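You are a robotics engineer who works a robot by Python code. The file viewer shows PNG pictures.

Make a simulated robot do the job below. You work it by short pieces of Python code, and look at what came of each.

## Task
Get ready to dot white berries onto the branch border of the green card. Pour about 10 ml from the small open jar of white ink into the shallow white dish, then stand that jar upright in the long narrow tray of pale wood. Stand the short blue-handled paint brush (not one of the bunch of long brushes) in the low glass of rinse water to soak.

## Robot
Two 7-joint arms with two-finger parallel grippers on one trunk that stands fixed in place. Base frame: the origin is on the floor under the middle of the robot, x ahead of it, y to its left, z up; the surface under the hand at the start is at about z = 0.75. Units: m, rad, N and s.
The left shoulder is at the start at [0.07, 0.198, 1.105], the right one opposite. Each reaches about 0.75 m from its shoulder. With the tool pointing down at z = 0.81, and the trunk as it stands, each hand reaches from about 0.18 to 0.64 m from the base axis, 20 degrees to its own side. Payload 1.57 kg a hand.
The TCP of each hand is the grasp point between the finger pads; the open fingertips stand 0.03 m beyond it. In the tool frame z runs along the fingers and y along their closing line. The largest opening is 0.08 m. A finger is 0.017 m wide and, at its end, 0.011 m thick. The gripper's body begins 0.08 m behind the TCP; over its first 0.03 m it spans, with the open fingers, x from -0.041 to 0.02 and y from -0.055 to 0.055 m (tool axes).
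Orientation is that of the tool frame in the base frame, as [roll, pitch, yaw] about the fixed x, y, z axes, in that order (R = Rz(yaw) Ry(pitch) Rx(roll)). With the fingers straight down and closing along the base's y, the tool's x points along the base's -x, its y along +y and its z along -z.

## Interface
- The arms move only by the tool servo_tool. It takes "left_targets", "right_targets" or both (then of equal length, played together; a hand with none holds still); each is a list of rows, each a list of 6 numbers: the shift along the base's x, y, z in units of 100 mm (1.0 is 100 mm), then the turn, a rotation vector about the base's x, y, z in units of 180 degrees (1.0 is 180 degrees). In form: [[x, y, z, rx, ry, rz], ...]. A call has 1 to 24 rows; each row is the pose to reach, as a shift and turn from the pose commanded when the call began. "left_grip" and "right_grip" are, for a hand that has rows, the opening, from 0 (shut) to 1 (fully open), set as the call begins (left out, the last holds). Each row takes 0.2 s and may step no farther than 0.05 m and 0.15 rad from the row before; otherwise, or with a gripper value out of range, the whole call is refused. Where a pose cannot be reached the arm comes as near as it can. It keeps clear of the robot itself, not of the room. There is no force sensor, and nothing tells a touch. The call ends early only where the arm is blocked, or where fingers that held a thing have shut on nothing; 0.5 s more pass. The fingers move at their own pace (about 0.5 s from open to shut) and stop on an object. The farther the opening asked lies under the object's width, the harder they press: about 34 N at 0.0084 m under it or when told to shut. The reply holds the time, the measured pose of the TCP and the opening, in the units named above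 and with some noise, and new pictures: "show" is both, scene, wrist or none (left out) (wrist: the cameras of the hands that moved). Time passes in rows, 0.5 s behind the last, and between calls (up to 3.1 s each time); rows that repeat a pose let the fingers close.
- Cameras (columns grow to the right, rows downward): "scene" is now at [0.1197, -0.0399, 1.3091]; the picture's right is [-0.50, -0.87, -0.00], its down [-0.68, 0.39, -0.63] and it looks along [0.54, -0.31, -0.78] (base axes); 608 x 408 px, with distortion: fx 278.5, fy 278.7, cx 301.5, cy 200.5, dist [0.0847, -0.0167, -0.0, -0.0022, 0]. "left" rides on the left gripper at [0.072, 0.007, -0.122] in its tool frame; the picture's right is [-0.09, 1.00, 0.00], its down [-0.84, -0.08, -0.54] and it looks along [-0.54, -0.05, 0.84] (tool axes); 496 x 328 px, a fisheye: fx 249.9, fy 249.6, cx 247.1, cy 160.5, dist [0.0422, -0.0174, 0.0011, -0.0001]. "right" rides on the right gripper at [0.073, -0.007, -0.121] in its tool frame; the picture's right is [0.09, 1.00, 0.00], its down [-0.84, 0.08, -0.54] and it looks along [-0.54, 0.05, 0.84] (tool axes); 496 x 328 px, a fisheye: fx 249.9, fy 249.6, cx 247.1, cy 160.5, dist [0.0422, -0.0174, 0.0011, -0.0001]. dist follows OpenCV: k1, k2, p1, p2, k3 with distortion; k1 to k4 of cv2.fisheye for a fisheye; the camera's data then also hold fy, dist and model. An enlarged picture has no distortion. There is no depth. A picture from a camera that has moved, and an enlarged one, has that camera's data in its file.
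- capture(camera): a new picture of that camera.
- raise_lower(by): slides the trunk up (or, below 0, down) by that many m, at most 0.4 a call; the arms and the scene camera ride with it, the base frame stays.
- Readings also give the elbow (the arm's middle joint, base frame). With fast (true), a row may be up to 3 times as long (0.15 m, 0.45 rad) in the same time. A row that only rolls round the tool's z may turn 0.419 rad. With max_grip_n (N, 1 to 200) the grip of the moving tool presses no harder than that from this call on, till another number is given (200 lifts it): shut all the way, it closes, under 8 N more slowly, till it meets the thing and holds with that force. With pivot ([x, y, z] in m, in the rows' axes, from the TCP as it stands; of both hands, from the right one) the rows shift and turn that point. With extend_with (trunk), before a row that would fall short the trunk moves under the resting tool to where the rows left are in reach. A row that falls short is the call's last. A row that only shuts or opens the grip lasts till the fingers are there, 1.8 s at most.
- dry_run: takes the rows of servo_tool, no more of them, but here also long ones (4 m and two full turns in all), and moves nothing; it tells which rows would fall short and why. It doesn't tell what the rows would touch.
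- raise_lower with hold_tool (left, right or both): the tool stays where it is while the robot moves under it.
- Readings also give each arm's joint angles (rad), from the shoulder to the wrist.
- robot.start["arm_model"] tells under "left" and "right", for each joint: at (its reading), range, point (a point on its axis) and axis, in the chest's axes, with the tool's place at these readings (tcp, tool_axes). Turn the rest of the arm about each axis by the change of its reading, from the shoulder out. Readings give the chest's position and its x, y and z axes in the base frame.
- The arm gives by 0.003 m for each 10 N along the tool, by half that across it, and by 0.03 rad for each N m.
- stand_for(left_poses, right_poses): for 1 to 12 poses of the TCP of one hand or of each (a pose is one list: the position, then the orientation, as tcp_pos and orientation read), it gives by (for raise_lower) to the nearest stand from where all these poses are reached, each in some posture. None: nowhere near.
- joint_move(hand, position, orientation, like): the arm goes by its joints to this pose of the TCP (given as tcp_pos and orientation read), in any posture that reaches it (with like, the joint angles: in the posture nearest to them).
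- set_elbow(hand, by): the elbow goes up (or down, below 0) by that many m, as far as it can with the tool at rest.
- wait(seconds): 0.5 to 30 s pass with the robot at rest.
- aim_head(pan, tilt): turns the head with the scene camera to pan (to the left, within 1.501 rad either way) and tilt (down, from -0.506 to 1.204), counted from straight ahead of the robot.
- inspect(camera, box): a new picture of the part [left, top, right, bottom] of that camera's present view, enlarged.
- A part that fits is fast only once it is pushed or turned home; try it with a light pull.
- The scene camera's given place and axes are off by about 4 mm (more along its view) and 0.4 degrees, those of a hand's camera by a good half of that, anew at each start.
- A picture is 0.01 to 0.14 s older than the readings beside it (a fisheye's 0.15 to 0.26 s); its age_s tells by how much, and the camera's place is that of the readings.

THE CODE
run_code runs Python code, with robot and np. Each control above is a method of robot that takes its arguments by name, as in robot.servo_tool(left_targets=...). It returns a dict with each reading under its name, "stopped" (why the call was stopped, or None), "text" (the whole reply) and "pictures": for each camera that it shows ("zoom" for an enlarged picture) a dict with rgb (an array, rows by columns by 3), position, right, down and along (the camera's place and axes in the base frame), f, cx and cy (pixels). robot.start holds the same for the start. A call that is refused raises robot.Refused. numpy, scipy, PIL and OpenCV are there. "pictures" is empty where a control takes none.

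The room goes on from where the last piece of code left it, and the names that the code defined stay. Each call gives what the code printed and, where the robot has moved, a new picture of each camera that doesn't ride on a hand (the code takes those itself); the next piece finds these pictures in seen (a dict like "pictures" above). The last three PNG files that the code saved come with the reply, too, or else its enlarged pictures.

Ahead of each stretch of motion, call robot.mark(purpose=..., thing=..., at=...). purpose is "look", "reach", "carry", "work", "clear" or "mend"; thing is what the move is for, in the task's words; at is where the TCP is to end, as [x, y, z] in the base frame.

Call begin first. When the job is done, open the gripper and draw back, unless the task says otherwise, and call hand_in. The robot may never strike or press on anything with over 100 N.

Request:
begin()

```text
The code runs in /workdir/runs/start0.
t: 0.0
left_tcp_pos: [0.4505, -0.0361, 1.1056]
left_orientation: [3.141, 0.0, -3.14]
left_grip_width: 0.0796
left_joint angles: [1.895, 0.098, -1.236, 1.326, 1.819, -1.988, 1.339]
left_elbow: [0.3055, 0.1962, 1.1937]
right_tcp_pos: [0.3469, -0.4037, 1.1406]
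right_orientation: [3.139, 0.0, -3.139]
right_grip_width: 0.0802
right_joint angles: [0.182, 2.042, 0.351, 1.765, 2.176, -1.955, 0.356]
right_elbow: [0.0762, -0.4184, 1.2271]
trunk travel left (down, up): [-0.679, 0.261]
chest position: [0.0026, -0.0014, 1.1049]
chest axes: [[1.0, 0.0002, -0.0023], [-0.0002, 1.0, 0.0014], [0.0023, -0.0014, 1.0]]
head pan, tilt: [-0.518, 0.89]
at 0 s; pictures: scene
```

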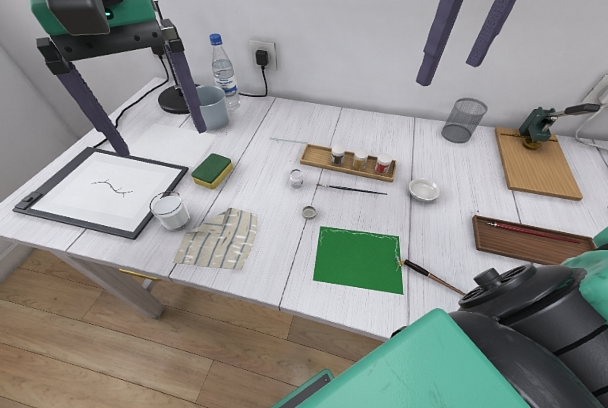

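```python
print(robot.start.keys())
print(robot.start['text'])
print(robot.start['arm_model'])
p=robot.start['pictures']['scene']
print({k:v for k,v in p.items() if k!='rgb'})
from PIL import Image
z1=robot.inspect(camera='scene',box=[270,130,450,250])
z2=robot.inspect(camera='scene',box=[130,140,280,280])
z3=robot.inspect(camera='scene',box=[420,160,608,300])
print(z1['text'])
print({k:v for k,v in z1['pictures']['zoom'].items() if k!='rgb'}, z1['pictures']['zoom']['rgb'].shape)
```

```text
dict_keys(['stopped', 'text', 't', 'left_tcp_pos', 'left_orientation', 'left_grip_width', 'left_joint angles', 'left_elbow', 'right_tcp_pos', 'right_orientation', 'right_grip_width', 'right_joint angles', 'right_elbow', 'trunk travel left (down, up)', 'chest position', 'chest axes', 'head pan, tilt', 'pictures', 'arm_model'])
t: 0.0
left_tcp_pos: [0.4505, -0.0361, 1.1056]
left_orientation: [3.141, 0.0, -3.14]
left_grip_width: 0.0796
left_joint angles: [1.895, 0.098, -1.236, 1.326, 1.819, -1.988, 1.339]
left_elbow: [0.3055, 0.1962, 1.1937]
right_tcp_pos: [0.3469, -0.4037, 1.1406]
right_orientation: [3.139, 0.0, -3.139]
right_grip_width: 0.0802
right_joint angles: [0.182, 2.042, 0.351, 1.765, 2.176, -1.955, 0.356]
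right_elbow: [0.0762, -0.4184, 1.2271]
trunk travel left (down, up): [-0.679, 0.261]
chest position: [0.0026, -0.0014, 1.1049]
chest axes: [[1.0, 0.0002, -0.0023], [-0.0002, 1.0, 0.0014], [0.0023, -0.0014, 1.0]]
head pan, tilt: [-0.518, 0.89]
{'left': {'at': [1.89595, 0.09739, -1.23639, 1.3261, 1.81933, -1.9888, 1.33884], 'range': [[-1.15192, 2.96706], [-0.40143, 2.56563], [-2.56563, 2.56563], [0.03491, 2.51327], [-2.86234, 2.86234], [-2.00713, 2.00713], [-3.00197, 3.00197]], 'point': [[0.0675, 0.1351, 0.0003], [0.0675, 0.1999, 0.0002], [0.1381, 0.2073, 0.0241], [0.3024, 0.1982, 0.0896], [0.3472, 0.1262, 0.1332], [0.4438, -0.0327, 0.2127], [0.444, -0.0329, 0.1577]], 'axis': [[0.0, -1.0, 0.0014], [-0.3216, 0.0014, 0.9469], [-0.9424, -0.0976, -0.3199], [0.334, -0.3279, -0.8837], [-0.2102, 0.888, -0.4089], [-0.9728, -0.2318, -0.0033], [-0.004, 0.0024, 1.0]], 'slides': [False, False, False, False, False, False, False], 'tcp': [0.4446, -0.0332, 0.0027], 'tool_axes': [[-1.0, -0.002, -0.004], [-0.002, 1.0, -0.0024], [0.004, -0.0024, -1.0]]}, 'right': {'at': [0.18117, 2.04169, 0.35046, 1.76383, 2.17643, -1.95529, 0.35587], 'range': [[-1.15192, 2.96706], [-0.40143, 2.56563], [-2.56563, 2.56563], [0.03491, 2.51327], [-2.86234, 2.86234], [-2.00713, 2.00713], [-3.00197, 3.00197]], 'point': [[0.0675, -0.1319, 0.0006], [0.0675, -0.1968, 0.0007], [0.0613, -0.2635, 0.0343], [0.0709, -0.4149, 0.1256], [0.1525, -0.4088, 0.1748], [0.3407, -0.3997, 0.2481], [0.3409, -0.3998, 0.1931]], 'axis': [[0.0, -1.0, 0.0014], [-0.9832, -0.0003, -0.1824], [-0.0827, -0.8905, 0.4473], [-0.4903, 0.4272, 0.7597], [0.8674, 0.3243, 0.3774], [0.3492, -0.9371, 0.0028], [0.0033, -0.0018, -1.0]], 'slides': [False, False, False, False, False, False, False], 'tcp': [0.3414, -0.4001, 0.0381], 'tool_axes': [[-1.0, -0.0008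, -0.0033], [-0.0008, 1.0, -0.0018], [0.0033, -0.0018, -1.0]]}}
{'position': array([ 0.1197, -0.0399,  1.3091]), 'right': array([-4.953e-01, -8.687e-01, -1.000e-04]), 'down': array([-0.6769,  0.386 , -0.6268]), 'along': array([ 0.5446, -0.3103, -0.7792]), 'f': 278.5, 'cx': 301.5, 'cy': 200.5, 'fy': 278.7, 'dist': array([ 0.0847, -0.0167, -0.    , -0.0022,  0.    ]), 'model': 'radial', 'age_s': 0.047}
3.43 times; it has an f, cx and cy of its own
{'position': array([ 0.1197, -0.0399,  1.3091]), 'right': array([-4.953e-01, -8.687e-01, -1.000e-04]), 'down': array([-0.6769,  0.386 , -0.6268]), 'along': array([ 0.5446, -0.3103, -0.7792]), 'f': 955.7, 'cx': 107.7, 'cy': 240.3, 'age_s': 0.047} (410, 608, 3)
at 0 s; pictures: 002_zoom.png, 003_zoom.png, 004_zoom.png
```

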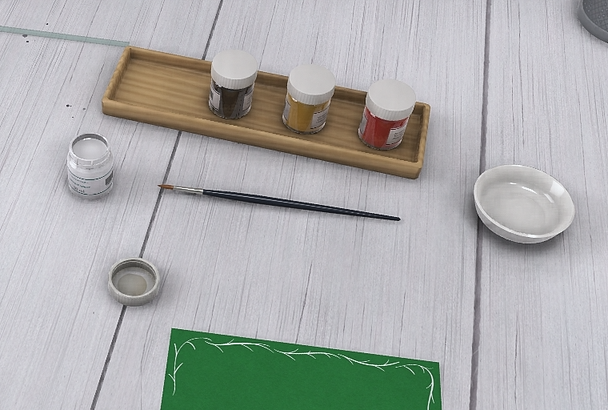

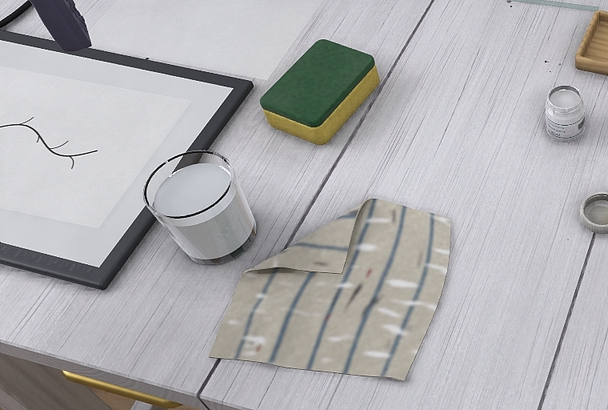

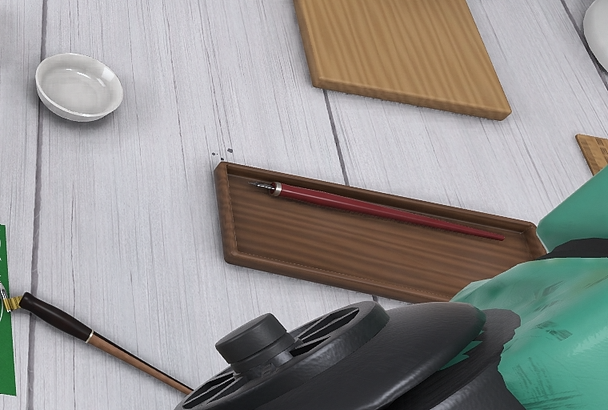

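```python
import cv2
def save(pic,name,scale=1):
    im=Image.fromarray(pic['rgb'])
    if scale!=1: im=im.resize((int(im.width*scale),int(im.height*scale)),Image.LANCZOS)
    im.save(name)
def ray(p,u,v):
    f=p['f'];fy=p.get('fy',f)
    K=np.array([[f,0,p['cx']],[0,fy,p['cy']],[0,0,1.]])
    pt=np.array([[[u,v]]],float)
    if 'dist' in p and p.get('model')=='radial':
        x,y=cv2.undistortPoints(pt,K,np.array(p['dist']))[0,0]
    elif 'dist' in p:
        x,y=cv2.fisheye.undistortPoints(pt,K,np.array(p['dist']))[0,0]
    else:
        x,y=(u-p['cx'])/f,(v-p['cy'])/fy
    d=x*np.array(p['right'])+y*np.array(p['down'])+np.array(p['along'])
    return np.array(p['position']),d/np.linalg.norm(d)
def onz(p,u,v,z):
    o,d=ray(p,u,v); return o+d*(z-o[2])/d[2]
def proj(p,X):
    X=np.atleast_2d(X)-np.array(p['position'])
    c=np.stack([X@np.array(p['right']),X@np.array(p['down']),X@np.array(p['along'])],1)
    f=p['f'];fy=p.get('fy',f)
    K=np.array([[f,0,p['cx']],[0,fy,p['cy']],[0,0,1.]])
    if 'dist' in p and p.get('model')=='radial':
        return cv2.projectPoints(c[:,None,:],np.zeros(3),np.zeros(3),K,np.array(p['dist']))[0][:,0]
    elif 'dist' in p:
        return cv2.fisheye.projectPoints(c[:,None,:],np.zeros(3),np.zeros(3),K,np.array(p['dist']))[0][:,0]
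    return np.stack([f*c[:,0]/c[:,2]+p['cx'],fy*c[:,1]/c[:,2]+p['cy']],1)
def tri(obs):
    A=np.zeros((3,3));b=np.zeros(3)
    for p,u,v in obs:
        o,d=ray(p,u,v);M=np.eye(3)-np.outer(d,d);A+=M;b+=M@o
    X=np.linalg.solve(A,b)
    return X,[np.linalg.norm(np.cross(X-ray(p,u,v)[0],ray(p,u,v)[1])) for p,u,v in obs]
np.set_printoptions(precision=4,suppress=True)
S0=robot.start['pictures']['scene']
L0=robot.capture(camera='left')['pictures']['left']
R0=robot.capture(camera='right')['pictures']['right']
save(L0,'L0.png',2);save(R0,'R0.png',2)
print({k:v for k,v in L0.items() if k!='rgb'})
print({k:v for k,v in R0.items() if k!='rgb'})
zj=robot.inspect(camera='scene',box=[270,160,324,196])['pictures']['zoom']
save(zj,'zj.png',1.5)
print({k:v for k,v in zj.items() if k!='rgb'})
```

```text
{'position': array([ 0.377 , -0.0296,  1.2278]), 'right': array([0.0894, 0.9959, 0.0003]), 'down': array([ 0.8372, -0.0753,  0.5417]), 'along': array([ 0.5395, -0.0482, -0.8406]), 'f': 249.9, 'cx': 247.1, 'cy': 160.5, 'fy': 249.6, 'dist': array([ 0.0422, -0.0174,  0.0011, -0.0001]), 'model': 'fisheye', 'age_s': 0.226}
{'position': array([ 0.2749, -0.4103,  1.2612]), 'right': array([-0.0941,  0.9956,  0.0019]), 'down': array([0.8378, 0.0782, 0.5405]), 'along': array([ 0.5379,  0.0525, -0.8414]), 'f': 249.9, 'cx': 247.1, 'cy': 160.5, 'fy': 249.6, 'dist': array([ 0.0422, -0.0174,  0.0011, -0.0001]), 'model': 'fisheye', 'age_s': 0.24}
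{'position': array([ 0.1197, -0.0399,  1.3091]), 'right': array([-0.4953, -0.8687, -0.0001]), 'down': array([-0.6769,  0.386 , -0.6268]), 'along': array([ 0.5446, -0.3103, -0.7792]), 'f': 3142.9, 'cx': 354.4, 'cy': 457.7, 'age_s': 0.047}
at 0 s; pictures: L0.png, R0.png, zj.png
```

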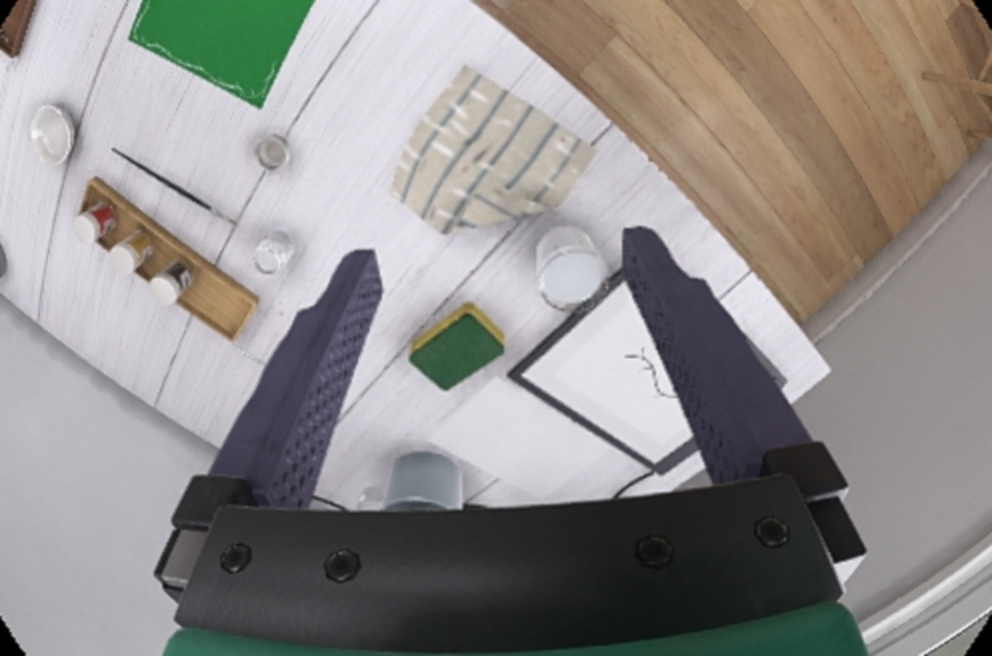

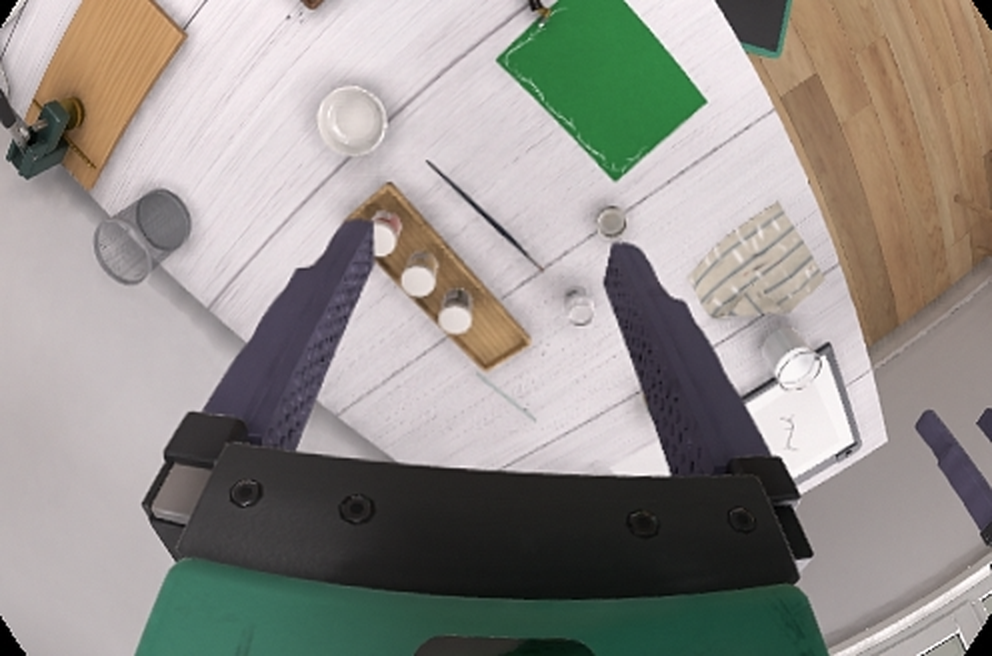

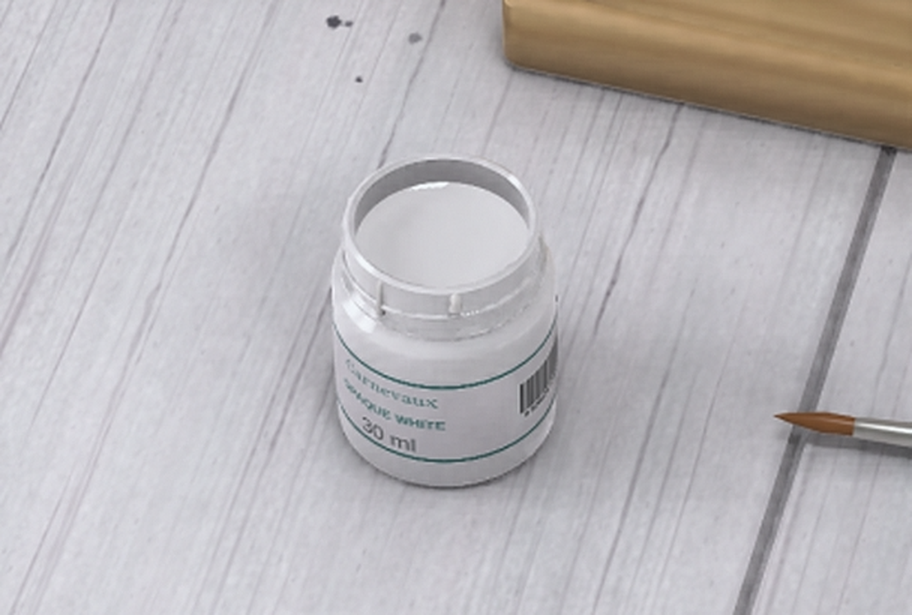

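```python
def zoom(cam,box,name=None,s=1.5):
    z=robot.inspect(camera=cam,box=[int(b) for b in box])['pictures']['zoom']
    if name: save(z,name,s)
    return z
zb=zoom('scene',[305,160,400,220],'zb.png')
zt=zoom('scene',[255,115,345,175],'zt.png')
zk=zoom('scene',[140,20,320,140],'zk.png')
```

```text
at 0 s; pictures: zb.png, zt.png, zk.png
```

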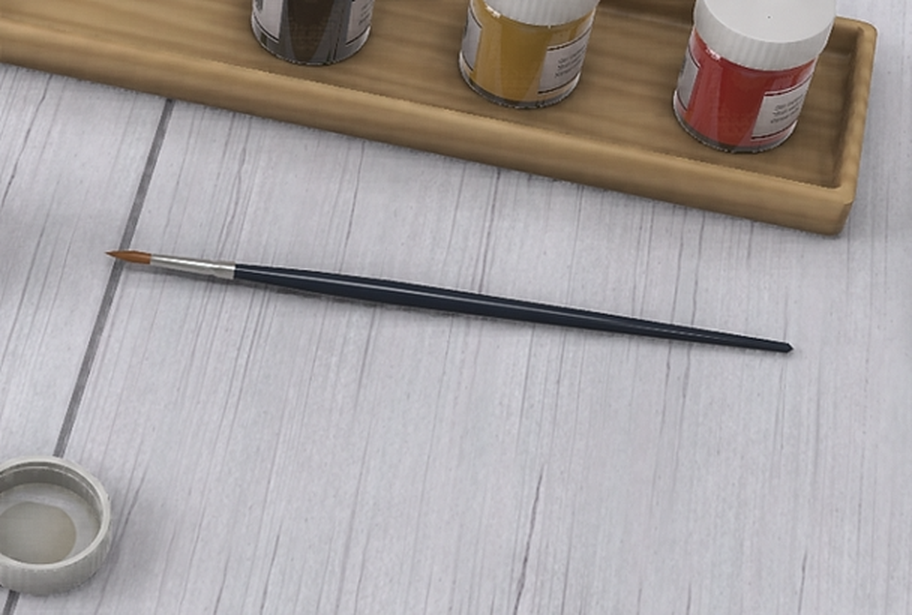

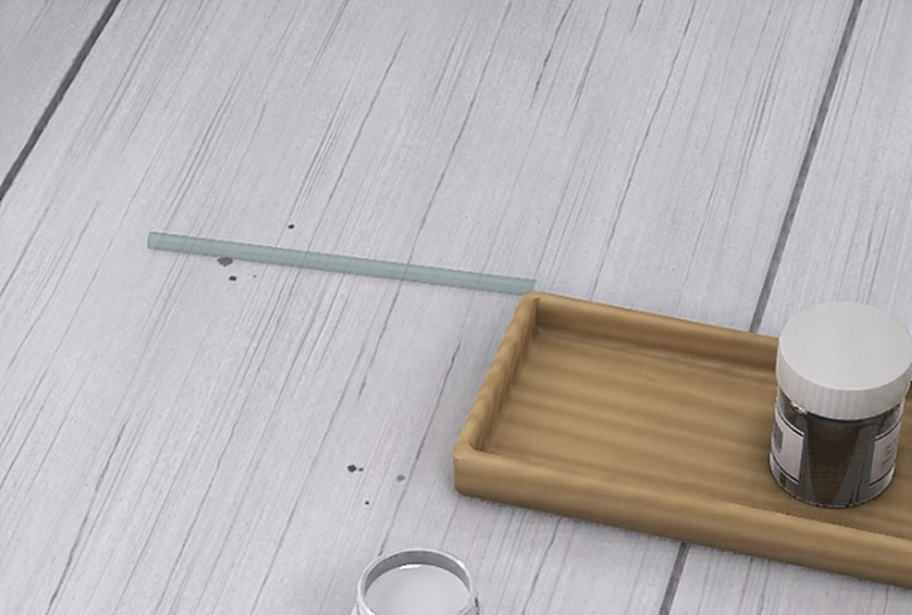

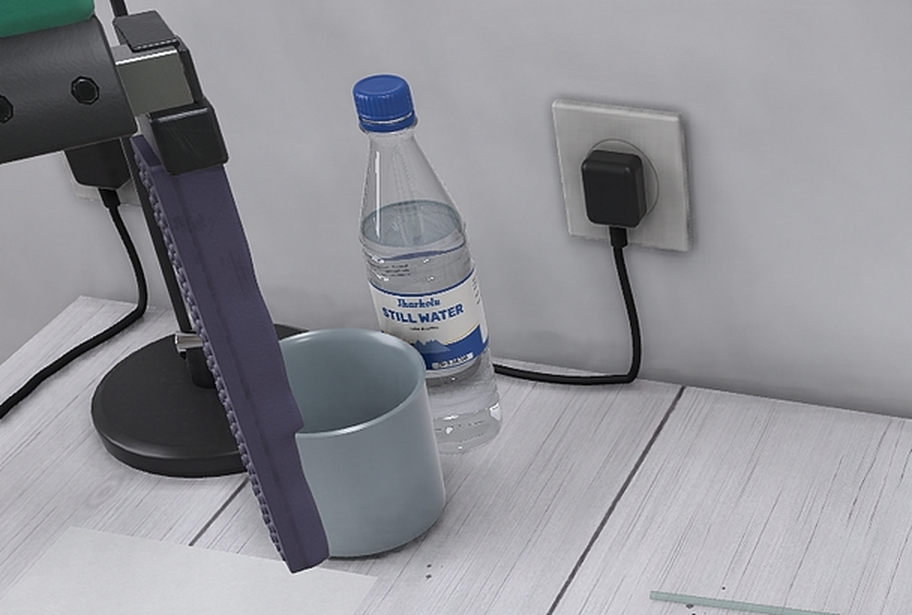

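```python
zR1=zoom('right',[200,70,330,190],'zR1.png')
zL1=zoom('left',[10,40,160,180],'zL1.png')
zS1=zoom('scene',[280,135,450,245],'zS1.png')
for z in (zR1,zL1,zS1): print({k:v for k,v in z.items() if k!='rgb'},z['rgb'].shape)
```

```text
{'position': array([ 0.2749, -0.4103,  1.2612]), 'right': array([-0.0941,  0.9956,  0.0019]), 'down': array([0.8378, 0.0782, 0.5405]), 'along': array([ 0.5379,  0.0525, -0.8414]), 'f': 892.3, 'cx': 176.7, 'cy': 367.2, 'age_s': 0.24} (496, 496, 3)
{'position': array([ 0.377 , -0.0296,  1.2278]), 'right': array([0.0894, 0.9959, 0.0003]), 'down': array([ 0.8372, -0.0753,  0.5417]), 'along': array([ 0.5395, -0.0482, -0.8406]), 'f': 432.8, 'cx': 652.5, 'cy': 390.0, 'age_s': 0.226} (496, 496, 3)
{'position': array([ 0.1197, -0.0399,  1.3091]), 'right': array([-0.4953, -0.8687, -0.0001]), 'down': array([-0.6769,  0.386 , -0.6268]), 'along': array([ 0.5446, -0.3103, -0.7792]), 'f': 1012.7, 'cx': 77.9, 'cy': 242.4, 'age_s': 0.047} (410, 608, 3)
at 0 s; pictures: zR1.png, zL1.png, zS1.png
```

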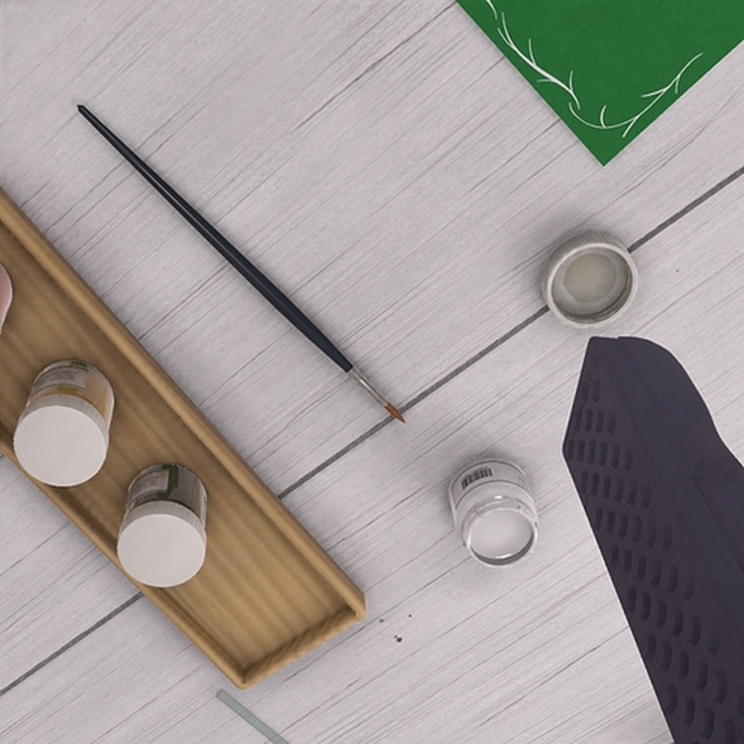

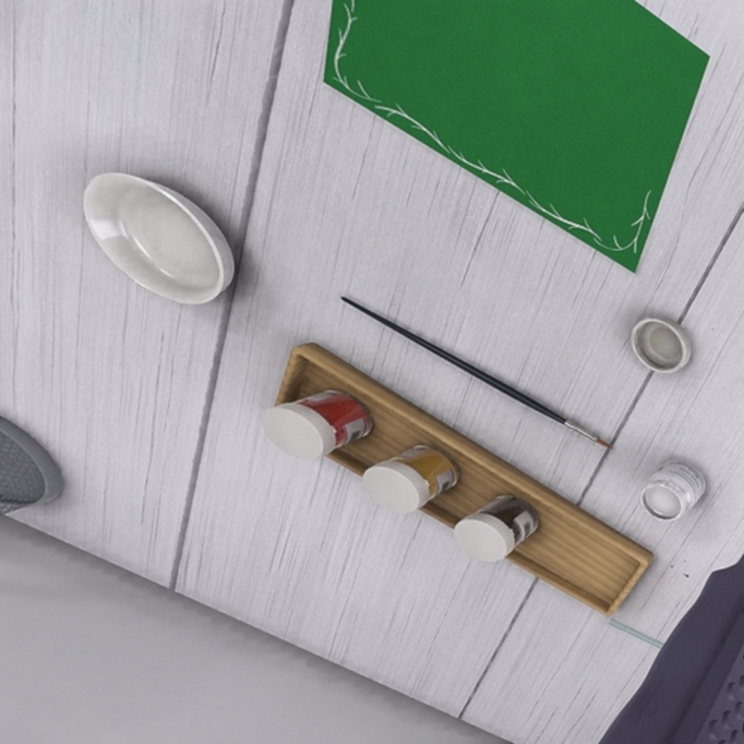

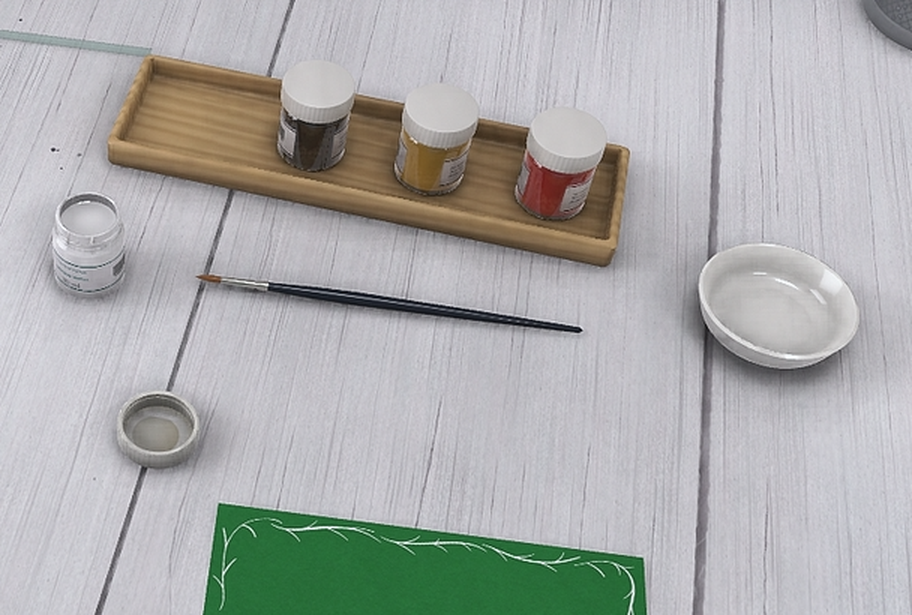

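```python
def P(p,u,v,s=1.5): return (p,(u+0.5)/s-0.5,(v+0.5)/s-0.5)
pts={'cardcorner':[(604,166),(636,272),(218,503)],
'brushtip':[(405,422),(613,447),(195,277)],
'brushend':[(78,105),(341,297),(583,330)],
'ferrule':[(351,369),(566,422),(268,286)],
'jarrim':[(499,535),(661,501),(88,216)],
'lidrim':[(590,284),(659,346),(157,421)],
'blackcap':[(162,550),(485,540),(318,84)],
'yellowcap':[(60,446),(391,489),(440,108)],
'spot':[(399,639),(687,575),(53,150)],
}
for k,v in pts.items():
    obs=[P(z,*uv) for z,uv in zip((zR1,zL1,zS1),v)]
    X,e=tri(obs);print(k,X,np.array(e), tri(obs[:2])[0], tri(obs[1:])[0],tri(obs[::2])[0])
zd=zoom('scene',[398,170,452,206],'zd.png')
zdR=zoom('right',[150,35,200,85],'zdR.png')
zjR=zoom('right',[268,130,312,174],'zjR.png')
```

```text
cardcorner [ 0.417  -0.2635  0.7492] [0.0024 0.0016 0.0036] [ 0.4158 -0.2646  0.7465] [ 0.4145 -0.2578  0.7606] [ 0.4184 -0.2637  0.7476]
brushtip [ 0.5325 -0.3236  0.753 ] [0.0033 0.0014 0.0045] [ 0.5313 -0.3254  0.7509] [ 0.5265 -0.315   0.7674] [ 0.5349 -0.3237  0.75  ]
brushend [ 0.4124 -0.4652  0.7539] [0.0027 0.0004 0.0031] [ 0.4114 -0.4668  0.7514] [ 0.4116 -0.4588  0.761 ] [ 0.4127 -0.4654  0.7537]
ferrule [ 0.5094 -0.3503  0.7544] [0.0031 0.0008 0.0037] [ 0.5084 -0.3517  0.7523] [ 0.5058 -0.3433  0.7651] [ 0.5107 -0.3504  0.7526]
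jarrim [ 0.5645 -0.2823  0.788 ] [0.0038 0.0015 0.0049] [ 0.5631 -0.2841  0.7862] [ 0.5572 -0.2741  0.803 ] [ 0.567  -0.2818  0.7848]
lidrim [ 0.4626 -0.2603  0.7577] [0.0035 0.0012 0.0046] [ 0.4613 -0.2618  0.7549] [ 0.4589 -0.2537  0.7712] [ 0.4642 -0.2602  0.7557]
blackcap [ 0.5799 -0.4224  0.797 ] [0.0042 0.0003 0.0045] [ 0.5793 -0.4242  0.7937] [ 0.5751 -0.4138  0.8075] [ 0.5801 -0.4225  0.7969]
yellowcap [ 0.5326 -0.4641  0.8006] [0.0041 0.001  0.0047] [ 0.5313 -0.4663  0.7984] [ 0.5277 -0.4529  0.8125] [ 0.5347 -0.4649  0.7977]
spot [ 0.652  -0.3082  0.7472] [0.0041 0.0013 0.0045] [ 0.6509 -0.3098  0.7453] [ 0.643  -0.3001  0.7625] [ 0.6543 -0.3079  0.7443]
at 0 s; pictures: zd.png, zdR.png, zjR.png
```

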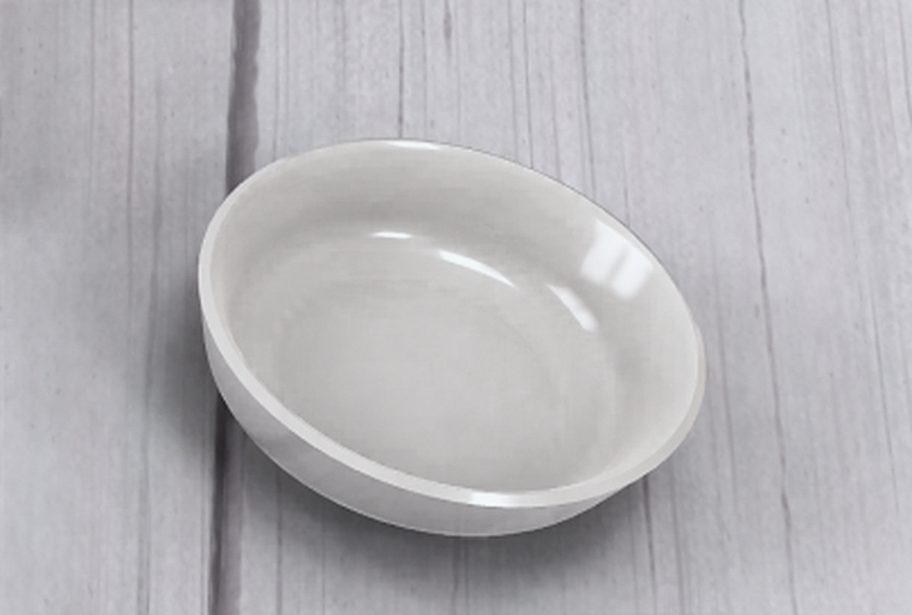

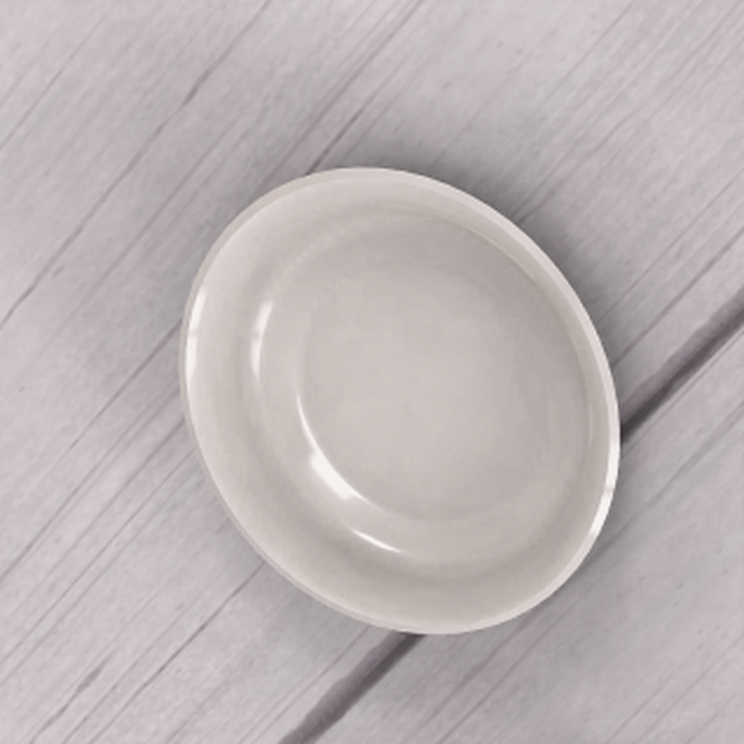

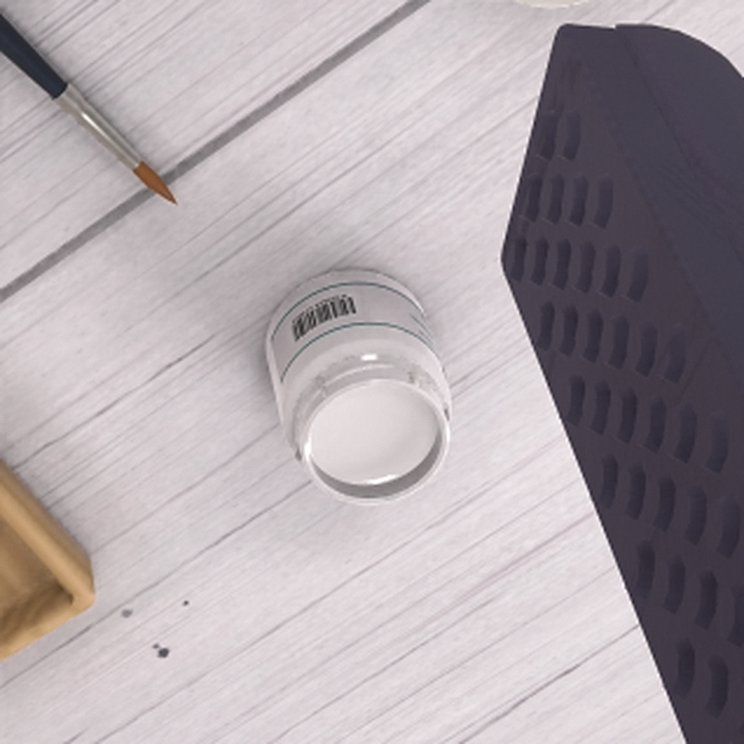

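```python
zg=zoom('scene',[135,185,205,237],'zg.png')
zgL=zoom('left',[258,105,314,161],'zgL.png')
zgR=zoom('right',[370,152,420,202],'zgR.png')
```

```text
at 0 s; pictures: zg.png, zgL.png, zgR.png
```

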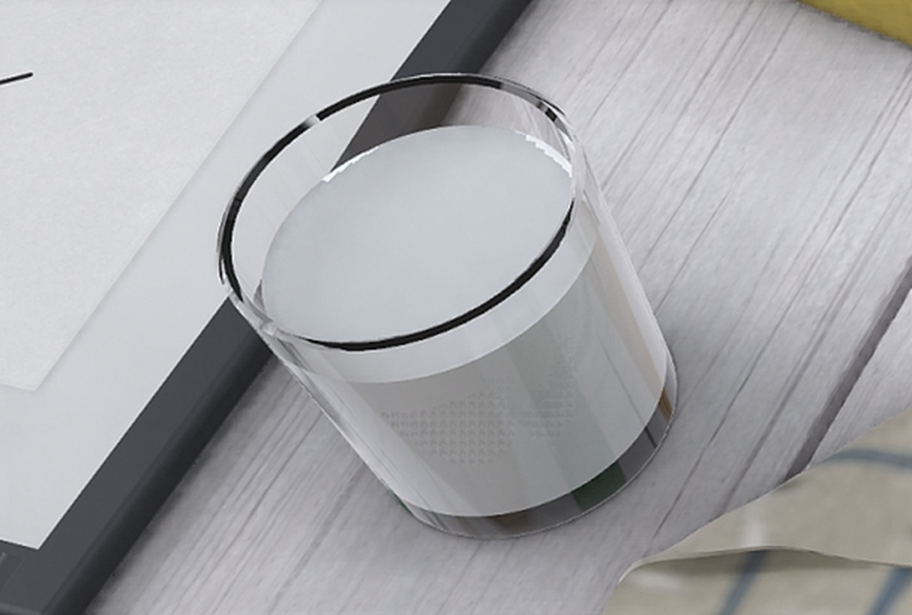

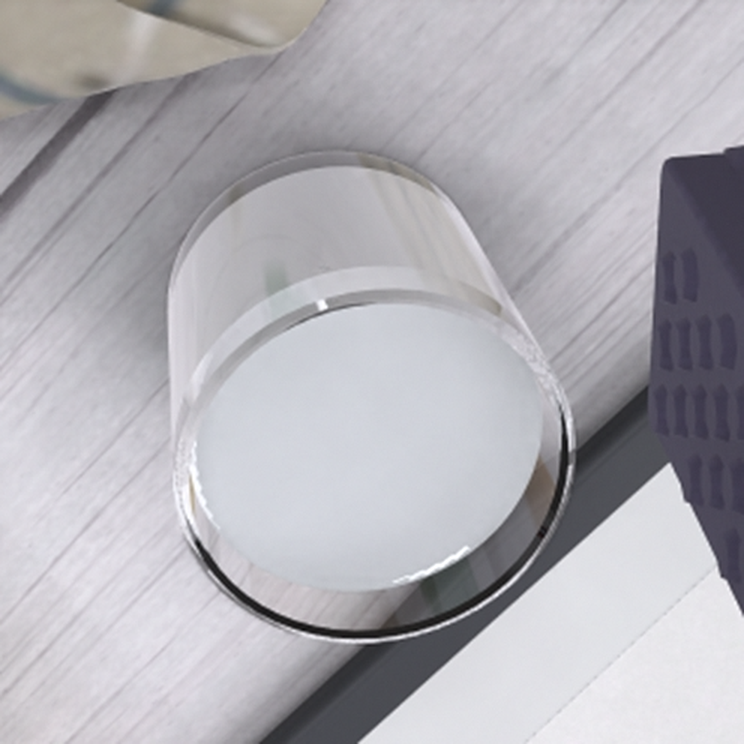

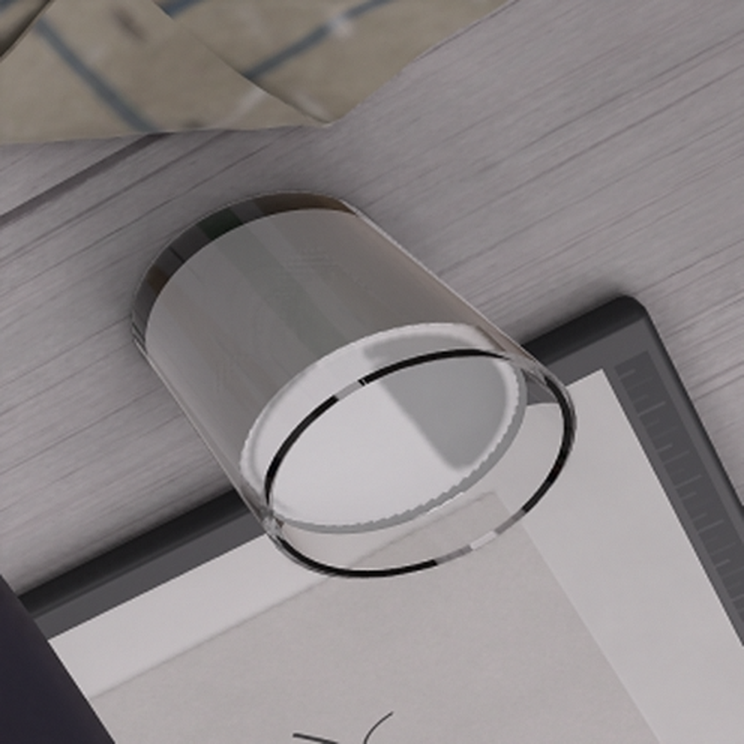

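```python
from scipy.optimize import least_squares
from scipy.spatial.transform import Rotation as Rot
def corr(p,c):
    q=dict(p);R=Rot.from_rotvec(c[3:]).as_matrix()
    q['position']=np.array(p['position'])+c[:3]
    for k in('right','down','along'): q[k]=R@np.array(p[k])
    return q
obsl={k:[(i,)+P(z,*uv) for i,(z,uv) in enumerate(zip((zR1,zL1,zS1),v))] for k,v in pts.items()}
obsl['glassrim']=[(0,)+P(zgR,419,463),(1,)+P(zgL,375,467),(2,)+P(zg,400,212)]
obsl['dishrim']=[(0,)+P(zdR,400,400),(1,)+P(zL1,153,238),(2,)+P(zd,452,322)]
names=list(obsl)
X0=np.array([tri([o[1:] for o in obsl[k]])[0] for k in names])
sig=np.array([[.0025]*3+[.005]*3]*2+[[.004]*3+[.007]*3])
def res(x):
    C=x[:18].reshape(3,6);X=x[18:].reshape(-1,3);r=list((C/sig).ravel())
    for k,Xk in zip(names,X):
        for i,p,u,v in obsl[k]:
            o,d=ray(corr(p,C[i]),u,v); r+=list(np.cross(Xk-o,d)/0.0005)
    r.append((X[names.index('cardcorner'),2]-0.0004-X[names.index('spot'),2])/0.0005)
    return np.array(r)
s=least_squares(res,np.r_[np.zeros(18),X0.ravel()])
CC=s.x[:18].reshape(3,6);print(CC,s.cost)
XX=dict(zip(names,s.x[18:].reshape(-1,3)))
for k in names: print(k,XX[k])
zT=XX['spot'][2]
def fitcirc(p,uvs,z,s=1.5):
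    Q=np.array([onz(*P(p,u,v,s),z)[:2] for u,v in uvs])
    f=least_squares(lambda x:np.linalg.norm(Q-x[:2],axis=1)-x[2],np.r_[Q.mean(0),0.03]);return f.x,np.abs(f.fun).max()
print('glass rim',fitcirc(corr(zg,CC[2]),[(216,250),(460,72),(583,165),(345,352),(315,116),(500,302)],XX['glassrim'][2]))
print('glass base',fitcirc(corr(zg,CC[2]),[(420,523),(490,539),(580,519),(650,462),(678,395)],zT))
print('dish',fitcirc(corr(zdR,CC[0]),[(180,360),(360,167),(620,440),(440,634),(530,238),(270,563)],XX['dishrim'][2]))
print('dish',fitcirc(corr(zd,CC[2]),[(198,275),(400,139),(706,370),(510,506)],XX['dishrim'][2]))
# tray corners (top outer)
tc={'fl':[(365,617),(651,556),(108,139)],'bl':[(243,688),(606,613),(149,55)]}
for k,v in tc.items(): print(k,tri([P(corr(z,c),*uv) for z,c,uv in zip((zR1,zL1,zS1),CC,v)]))
print('fr',tri([P(corr(zL1,CC[1]),294,346),P(corr(zS1,CC[2]),615,248)]))
```

```text
[[-0.0004  0.0011  0.0038  0.002  -0.0023  0.0018]
 [ 0.001  -0.0002 -0.0027  0.0011  0.      0.0002]
 [-0.0016 -0.0023 -0.0028  0.0039 -0.0004 -0.0036]] 14.85209495299403
cardcorner [ 0.4165 -0.2619  0.7492]
brushtip [ 0.5319 -0.3221  0.7529]
brushend [ 0.4128 -0.4651  0.7502]
ferrule [ 0.5091 -0.3488  0.7537]
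jarrim [ 0.5633 -0.2806  0.7889]
lidrim [ 0.462  -0.2586  0.7583]
blackcap [ 0.5799 -0.4215  0.7955]
yellowcap [ 0.5331 -0.4638  0.7979]
spot [ 0.6503 -0.3065  0.7487]
glassrim [0.6024 0.0255 0.8175]
dishrim [ 0.3693 -0.5407  0.7709]
glass rim (array([0.6029, 0.0248, 0.0331]), np.float64(0.0005436194211253728))
glass base (array([0.6027, 0.0246, 0.0293]), np.float64(0.0002386143256791172))
dish (array([ 0.371 , -0.5406,  0.0359]), np.float64(7.94816611453808e-05))
dish (array([ 0.3702, -0.541 ,  0.0361]), np.float64(8.522945510446023e-05))
fl (array([ 0.6267, -0.3262,  0.7624]), [np.float64(0.0022102978570093554), np.float64(0.004749483200128798), np.float64(0.0026326808133042387)])
bl (array([ 0.6728, -0.3793,  0.7658]), [np.float64(0.0004298054137786591), np.float64(0.0006056507520400579), np.float64(0.0004412148662828374)])
fr (array([ 0.4387, -0.5048,  0.7622]), [np.float64(0.0003606450419814606), np.float64(0.0003606450419814593)])
at 0 s; pictures: none, as the robot has not moved
```

```python
zjc=corr(zj,CC[2]);zjRc=corr(zjR,CC[0])
for z in (0.787,0.789,0.791,0.793):
    print(z,'rim',fitcirc(zjc,[(343,226),(441,155),(539,222),(441,293)],z),fitcirc(zjRc,[(301,440),(376,376),(451,440),(376,504)],z))
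print('base',fitcirc(zjc,[(345,440),(385,474),(447,487),(510,471),(548,430)],0.750),fitcirc(zjRc,[(266,335),(290,288),(350,266),(405,282)],0.750))
def Rtool(az,tilt):
    # az: azimuth of lean direction, tilt: fingers lean from straight down toward az (deg)
    return Rot.from_euler('z',az,degrees=True)*Rot.from_euler('y',-tilt,degrees=True)*Rot.from_matrix(np.diag([-1.,1,-1]))
print(Rtool(0,35).as_matrix())
cmd={'right':[np.array(robot.start['right_tcp_pos']),Rot.from_euler('xyz',robot.start['right_orientation'])],
     'left':[np.array(robot.start['left_tcp_pos']),Rot.from_euler('xyz',robot.start['left_orientation'])]}
def rows(h,poses):
    p0,R0_=cmd[h]
    return [[float(a) for a in np.r_[(p-p0)*10,(R*R0_.inv()).as_rotvec()/np.pi]] for p,R in poses]
def steps(h,poses):
    a=[tuple(cmd[h])]+list(poses)
    return np.array([[np.linalg.norm(q[0]-p[0]),(q[1]*p[1].inv()).magnitude()] for p,q in zip(a,a[1:])]).T
test=[(np.array([0.51,-0.281,0.85]),Rtool(0,35)),(np.array([0.552,-0.281,0.787]),Rtool(0,35)),(np.array([0.35,-0.545,0.83]),Rtool(10,35)),(np.array([0.365,-0.543,0.825]),Rtool(10,-30)),(np.array([0.35,-0.545,0.83]),Rtool(10,35)),(np.array([0.615,-0.37,0.83]),Rtool(-30,35)),(np.array([0.615,-0.37,0.792]),Rtool(-30,35))]
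print(robot.dry_run(right_targets=rows('right',test))['text'])
```

```text
0.787 rim (array([ 0.5661, -0.2814,  0.0149]), np.float64(0.00015395534629126031)) (array([ 0.5654, -0.2791,  0.0154]), np.float64(0.00010182859393429063))
0.789 rim (array([ 0.5643, -0.2805,  0.0148]), np.float64(0.00015336240440307763)) (array([ 0.5641, -0.2796,  0.0153]), np.float64(0.00010140251580310032))
0.791 rim (array([ 0.5626, -0.2795,  0.0148]), np.float64(0.00015276946253064798)) (array([ 0.5629, -0.2802,  0.0153]), np.float64(0.00010097643766578818))
0.793 rim (array([ 0.5609, -0.2786,  0.0147]), np.float64(0.0001521765206381389)) (array([ 0.5617, -0.2807,  0.0152]), np.float64(0.00010055035954292975))
base (array([ 0.5625, -0.2793,  0.0173]), np.float64(0.00010734566566838674)) (array([ 0.5622, -0.2805,  0.0173]), np.float64(0.00021820289260988252))
[[-0.8192  0.      0.5736]
 [ 0.      1.      0.    ]
 [-0.5736  0.     -0.8192]]
right hand would fall short: row 4, 7 (row 4: joint 1 at its end (1 is at the shoulder); short by 0.002 m and 0.07 rad; another posture of the arm reaches the last pose; with extend_with the robot looks for a place from which the rows are in reach)
at 0 s; pictures: scene
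```

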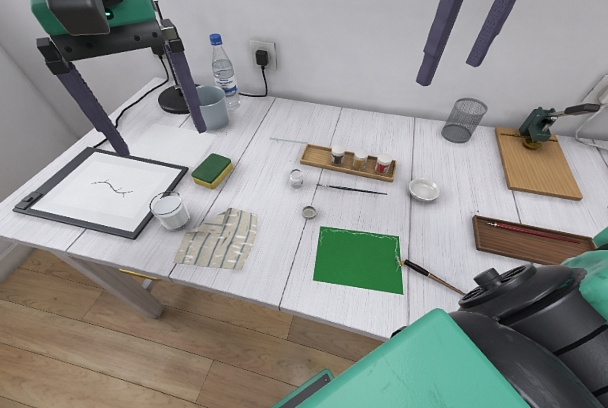

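```python
AM=robot.start['arm_model'];chest=np.array(robot.start['chest position']);CA=np.array(robot.start['chest axes']).T
def fk(h,q,dz=0):
    m=AM[h];R=np.eye(3);t=np.zeros(3);pts=[]
    for i in range(7):
        a=np.array(m['axis'][i]);a=a/np.linalg.norm(a);p=np.array(m['point'][i])
        pts.append(R@p+t)
        Ri=Rot.from_rotvec(a*(q[i]-m['at'][i])).as_matrix()
        t=t+R@(p-Ri@p);R=R@Ri
    c=chest+[0,0,dz]
    return CA@(R@np.array(m['tcp'])+t)+c,Rot.from_matrix(CA@R@np.array(m['tool_axes']).T),np.array(pts)@CA.T+c
def ik(h,p,R,q0,dz=0,w=0.002):
    rg=np.array(AM[h]['range'])
    def f(q):
        a,b,_=fk(h,q,dz);return np.r_[a-p,0.2*(b*R.inv()).as_rotvec(),w*(q-q0)]
    s=least_squares(f,np.clip(q0,rg[:,0]+1e-3,rg[:,1]-1e-3),bounds=(rg[:,0],rg[:,1]));return s.x,np.linalg.norm(s.fun[:6])
for dz,q0 in ((0,AM['right']['at']),(-0.1,AM['right']['at']),(-0.15,AM['right']['at']),(0,[0.9,0.6,0.8,1.2,-0.8,-0.8,0]),(0,[0.9,0.6,0.8,1.2,2.2,-0.8,0]),(0,[0.9,0.6,-0.8,1.2,2.2,-0.8,0])):
    q=np.array(q0);print(dz)
    for p,R in test:
        q,e=ik('right',p,R,q,dz);print(q.round(2),round(e,4),fk('right',q,dz)[2][3].round(3))
print(robot.stand_for(right_poses=[list(map(float,np.r_[p,R.as_euler('xyz')])) for p,R in test])['text'])
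```

```text
0
[-0.94  1.92  0.44  2.15  0.74 -0.72  1.32] 0.0001 [ 0.163 -0.429  1.142]
[-1.15  2.25  0.36  1.82  0.53 -0.42  1.73] 0.0001 [ 0.231 -0.386  1.148]
[-1.08  0.99  1.03  1.84  1.57 -0.98 -0.5 ] 0.0001 [-0.026 -0.42   1.038]
[-1.15  2.32  0.21  1.06  2.26 -1.39 -0.38] 0.0077 [ 0.24  -0.377  1.151]
[-1.15  1.02  1.06  1.84  1.6  -0.94 -0.5 ] 0.0001 [-0.026 -0.423  1.048]
[-1.15  2.46  0.4   1.5   1.17 -0.58  1.67] 0.0002 [ 0.264 -0.347  1.163]
[-1.15  2.57  0.19  1.5   1.03 -0.39  1.96] 0.0131 [ 0.275 -0.33   1.167]
-0.1
[-0.49  1.92  0.36  2.24  1.16 -0.89  1.07] 0.0001 [ 0.138 -0.43   1.076]
[-0.85  2.11  0.44  2.02  1.01 -0.65  1.24] 0.0 [ 0.19  -0.407  1.078]
[-0.88  0.97  1.23  1.91  1.53 -1.37 -0.4 ] 0.0001 [-0.015 -0.42   0.922]
[-1.15  2.02  0.9   1.11  1.72 -1.9  -0.28] 0.0001 [ 0.194 -0.414  1.041]
[-0.93  0.98  1.26  1.91  1.56 -1.34 -0.4 ] 0.0001 [-0.018 -0.421  0.929]
[-1.15  2.21  0.89  1.58  1.2  -1.    1.33] 0.0001 [ 0.229 -0.386  1.056]
[-1.15  2.26  0.74  1.57  1.17 -0.87  1.43] 0.0 [ 0.237 -0.379  1.057]
-0.15
[-0.34  1.97  0.38  2.23  1.37 -0.96  0.98] 0.0001 [ 0.13  -0.425  1.047]
[-0.67  2.12  0.43  2.06  1.22 -0.72  1.1 ] 0.0 [ 0.177 -0.405  1.05 ]
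[-0.71  1.02  1.28  1.89  1.52 -1.56 -0.35] 0.0001 [ 0.006 -0.425  0.868]
[-1.03  2.04  0.88  1.08  1.72 -2.01 -0.31] 0.0001 [ 0.193 -0.411  1.008]
[-0.78  1.03  1.31  1.89  1.55 -1.53 -0.35] 0.0001 [ 0.001 -0.426  0.875]
[-1.15  2.18  1.06  1.57  1.23 -1.15  1.22] 0.0001 [ 0.224 -0.389  1.009]
[-1.15  2.2   0.93  1.58  1.2  -1.04  1.3 ] 0.0 [ 0.227 -0.388  1.007]
0
[ 0.41 -0.4   0.36  1.94 -0.29 -1.6  -0.46] 0.0 [ 0.188 -0.11   0.902]
[ 0.43 -0.34  0.4   1.65 -0.24 -1.36 -0.41] 0.0 [ 0.193 -0.125  0.899]
[ 0.4   0.31  1.06  1.71  0.41 -1.94 -1.08] 0.0 [ 0.171 -0.297  0.898]
[ 0.92  0.5   0.28  0.63 -0.32 -2.01 -0.84] 0.0001 [ 0.257 -0.326  0.995]
[ 0.68  0.24  1.2   1.63  0.06 -1.97 -1.33] 0.0 [ 0.226 -0.283  0.927]
[ 0.85 -0.24  0.61  1.14 -0.67 -1.18  0.1 ] 0.0001 [ 0.271 -0.154  0.96 ]
[ 0.81 -0.22  0.62  1.07 -0.66 -1.08  0.14] 0.0 [ 0.265 -0.159  0.951]
0
[ 0.15  0.76 -0.26  2.11  0.51 -1.4   0.55] 0.0001 [ 0.124 -0.365  0.925]
[ 0.26  0.65 -0.4   1.8   0.43 -1.21  0.49] 0.0 [ 0.147 -0.341  0.913]
[-0.23  0.59  0.89  1.81  1.03 -1.58 -0.67] 0.0001 [ 0.043 -0.355  0.911]
[ 0.88  0.99 -0.77  0.96  0.98 -2.01 -0.38] 0.0002 [ 0.201 -0.396  1.023]
[ 1.23  2.   -1.63  1.82  1.98 -0.62 -0.6 ] 0.0001 [-0.004 -0.437  1.13 ]
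[ 1.26  0.95 -1.59  1.45  0.81 -1.04  1.3 ] 0.0001 [ 0.229 -0.386  1.054]
[ 1.2   0.91 -1.61  1.37  0.76 -0.96  1.34] 0.0 [ 0.233 -0.378  1.04 ]
0
[ 0.53  1.26 -0.85  2.14  0.71 -1.07  0.94] 0.0001 [ 0.134 -0.43   1.032]
[ 0.57  1.03 -0.94  1.83  0.6  -0.98  0.85] 0.0 [ 0.163 -0.401  0.989]
[ 1.24  2.   -1.64  1.82  1.97 -0.63 -0.6 ] 0.0002 [-0.005 -0.437  1.129]
[ 1.49  1.1  -1.87  1.01  1.6  -1.74 -0.28] 0.0001 [ 0.206 -0.409  1.087]
[ 1.74  2.06 -1.95  1.83  1.73 -0.81 -0.52] 0.0001 [-0.022 -0.431  1.079]
[ 1.45  0.95 -1.85  1.47  0.89 -0.97  1.37] 0.0001 [ 0.234 -0.386  1.077]
[ 1.37  0.91 -1.87  1.39  0.84 -0.88  1.43] 0.0 [ 0.24  -0.379  1.062]
by: -0.1
at 0 s; pictures: scene
```

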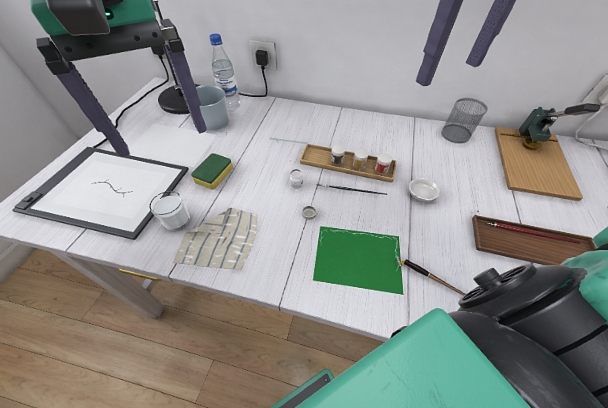

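```python
J=np.array([0.5626,-0.2799,0.749])
Rg=Rtool(0,35);zt_=Rg.as_matrix()[:,2]
G=J+[0,0,0.022]-0.022*zt_
pre=G-0.085*zt_
ql,e=ik('right',pre,Rg,np.array([0.5,1.15,-0.8,2.1,0.7,-1.1,0.9]));print(pre,ql,e)
qa=np.array(AM['right']['at'])
for s_ in np.linspace(0,1,11):
    a,b,pp=fk('right',qa+(ql-qa)*s_);print(a,b.as_matrix()[:,2].round(2),pp[3])
```

```text
[ 0.5012 -0.2799  0.8586] [ 0.4656  1.2882 -0.7667  2.1964  0.7162 -1.0958  0.9421] 7.2537690825284e-06
[ 0.3442 -0.4015  1.1417] [ 0. -0. -1.] [ 0.0739 -0.4165  1.2298]
[ 0.3605 -0.4264  1.1069] [ 0.04 -0.04 -1.  ] [ 0.0753 -0.4262  1.2109]
[ 0.3762 -0.4456  1.0712] [ 0.07 -0.08 -0.99] [ 0.0776 -0.4342  1.1914]
[ 0.392  -0.4577  1.0353] [ 0.11 -0.12 -0.99] [ 0.0809 -0.4404  1.1714]
[ 0.4085 -0.4616  1.0002] [ 0.15 -0.16 -0.98] [ 0.0851 -0.4449  1.1511]
[ 0.4258 -0.4565  0.9668] [ 0.2  -0.19 -0.96] [ 0.0903 -0.4474  1.1307]
[ 0.444  -0.4415  0.936 ] [ 0.26 -0.2  -0.94] [ 0.0963 -0.4481  1.1105]
[ 0.462  -0.4162  0.9088] [ 0.34 -0.19 -0.92] [ 0.1031 -0.4469  1.0907]
[ 0.4789 -0.3805  0.8862] [ 0.42 -0.16 -0.9 ] [ 0.1107 -0.4439  1.0715]
[ 0.4926 -0.3347  0.8691] [ 0.5  -0.09 -0.86] [ 0.1189 -0.4392  1.053 ]
[ 0.5012 -0.2799  0.8586] [ 0.57 -0.   -0.82] [ 0.1276 -0.4327  1.0354]
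at 0 s; pictures: none, as the robot has not moved
```

```python
pre=G-0.095*zt_
robot.mark(purpose='reach',thing='small open jar of white ink',at=[float(a) for a in G])
r=robot.joint_move(hand='right',position=[float(a) for a in pre],orientation=[float(a) for a in Rg.as_euler('xyz')],like=[0.5,1.2,-0.75,2.2,0.68,-1.15,0.9])
print(r['text'])
cmd['right']=[pre.copy(),Rg]
R1=robot.capture(camera='right')['pictures']['right'];save(R1,'R1.png',2)
uv=proj(R1,J+[0,0,0.021])[0];print(uv)
zj1=zoom('right',[uv[0]-45,uv[1]-45,uv[0]+45,uv[1]+45],'zj1.png',2)
print({k:v for k,v in zj1.items() if k!='rgb'})
```

```text
t: 2.7
left_tcp_pos: [0.4507, -0.0362, 1.1054]
left_orientation: [3.139, -0.002, -3.14]
left_grip_width: 0.0796
left_joint angles: [1.897, 0.096, -1.237, 1.323, 1.819, -1.99, 1.339]
left_elbow: [0.3053, 0.1968, 1.1935]
right_tcp_pos: [0.4956, -0.2799, 0.8673]
right_orientation: [3.138, 0.609, 3.14]
right_grip_width: 0.0802
right_joint angles: [0.414, 1.316, -0.696, 2.244, 0.735, -1.115, 0.949]
right_elbow: [0.1199, -0.4346, 1.0393]
trunk travel left (down, up): [-0.679, 0.261]
chest position: [0.0028, -0.0012, 1.1048]
chest axes: [[1.0, 0.0, -0.0025], [0.0, 1.0, 0.0012], [0.0025, -0.0012, 1.0]]
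head pan, tilt: [-0.518, 0.89]
[247.2719  91.0692]
{'position': array([ 0.367 , -0.2871,  0.9243]), 'right': array([-0.0743,  0.9961, -0.0488]), 'down': array([0.3769, 0.0734, 0.9234]), 'along': array([ 0.9233,  0.0502, -0.3808]), 'f': 1252.5, 'cx': 248.4, 'cy': 619.3, 'age_s': 0.234}
at 3 s; pictures: scene, R1.png, zj1.png
```

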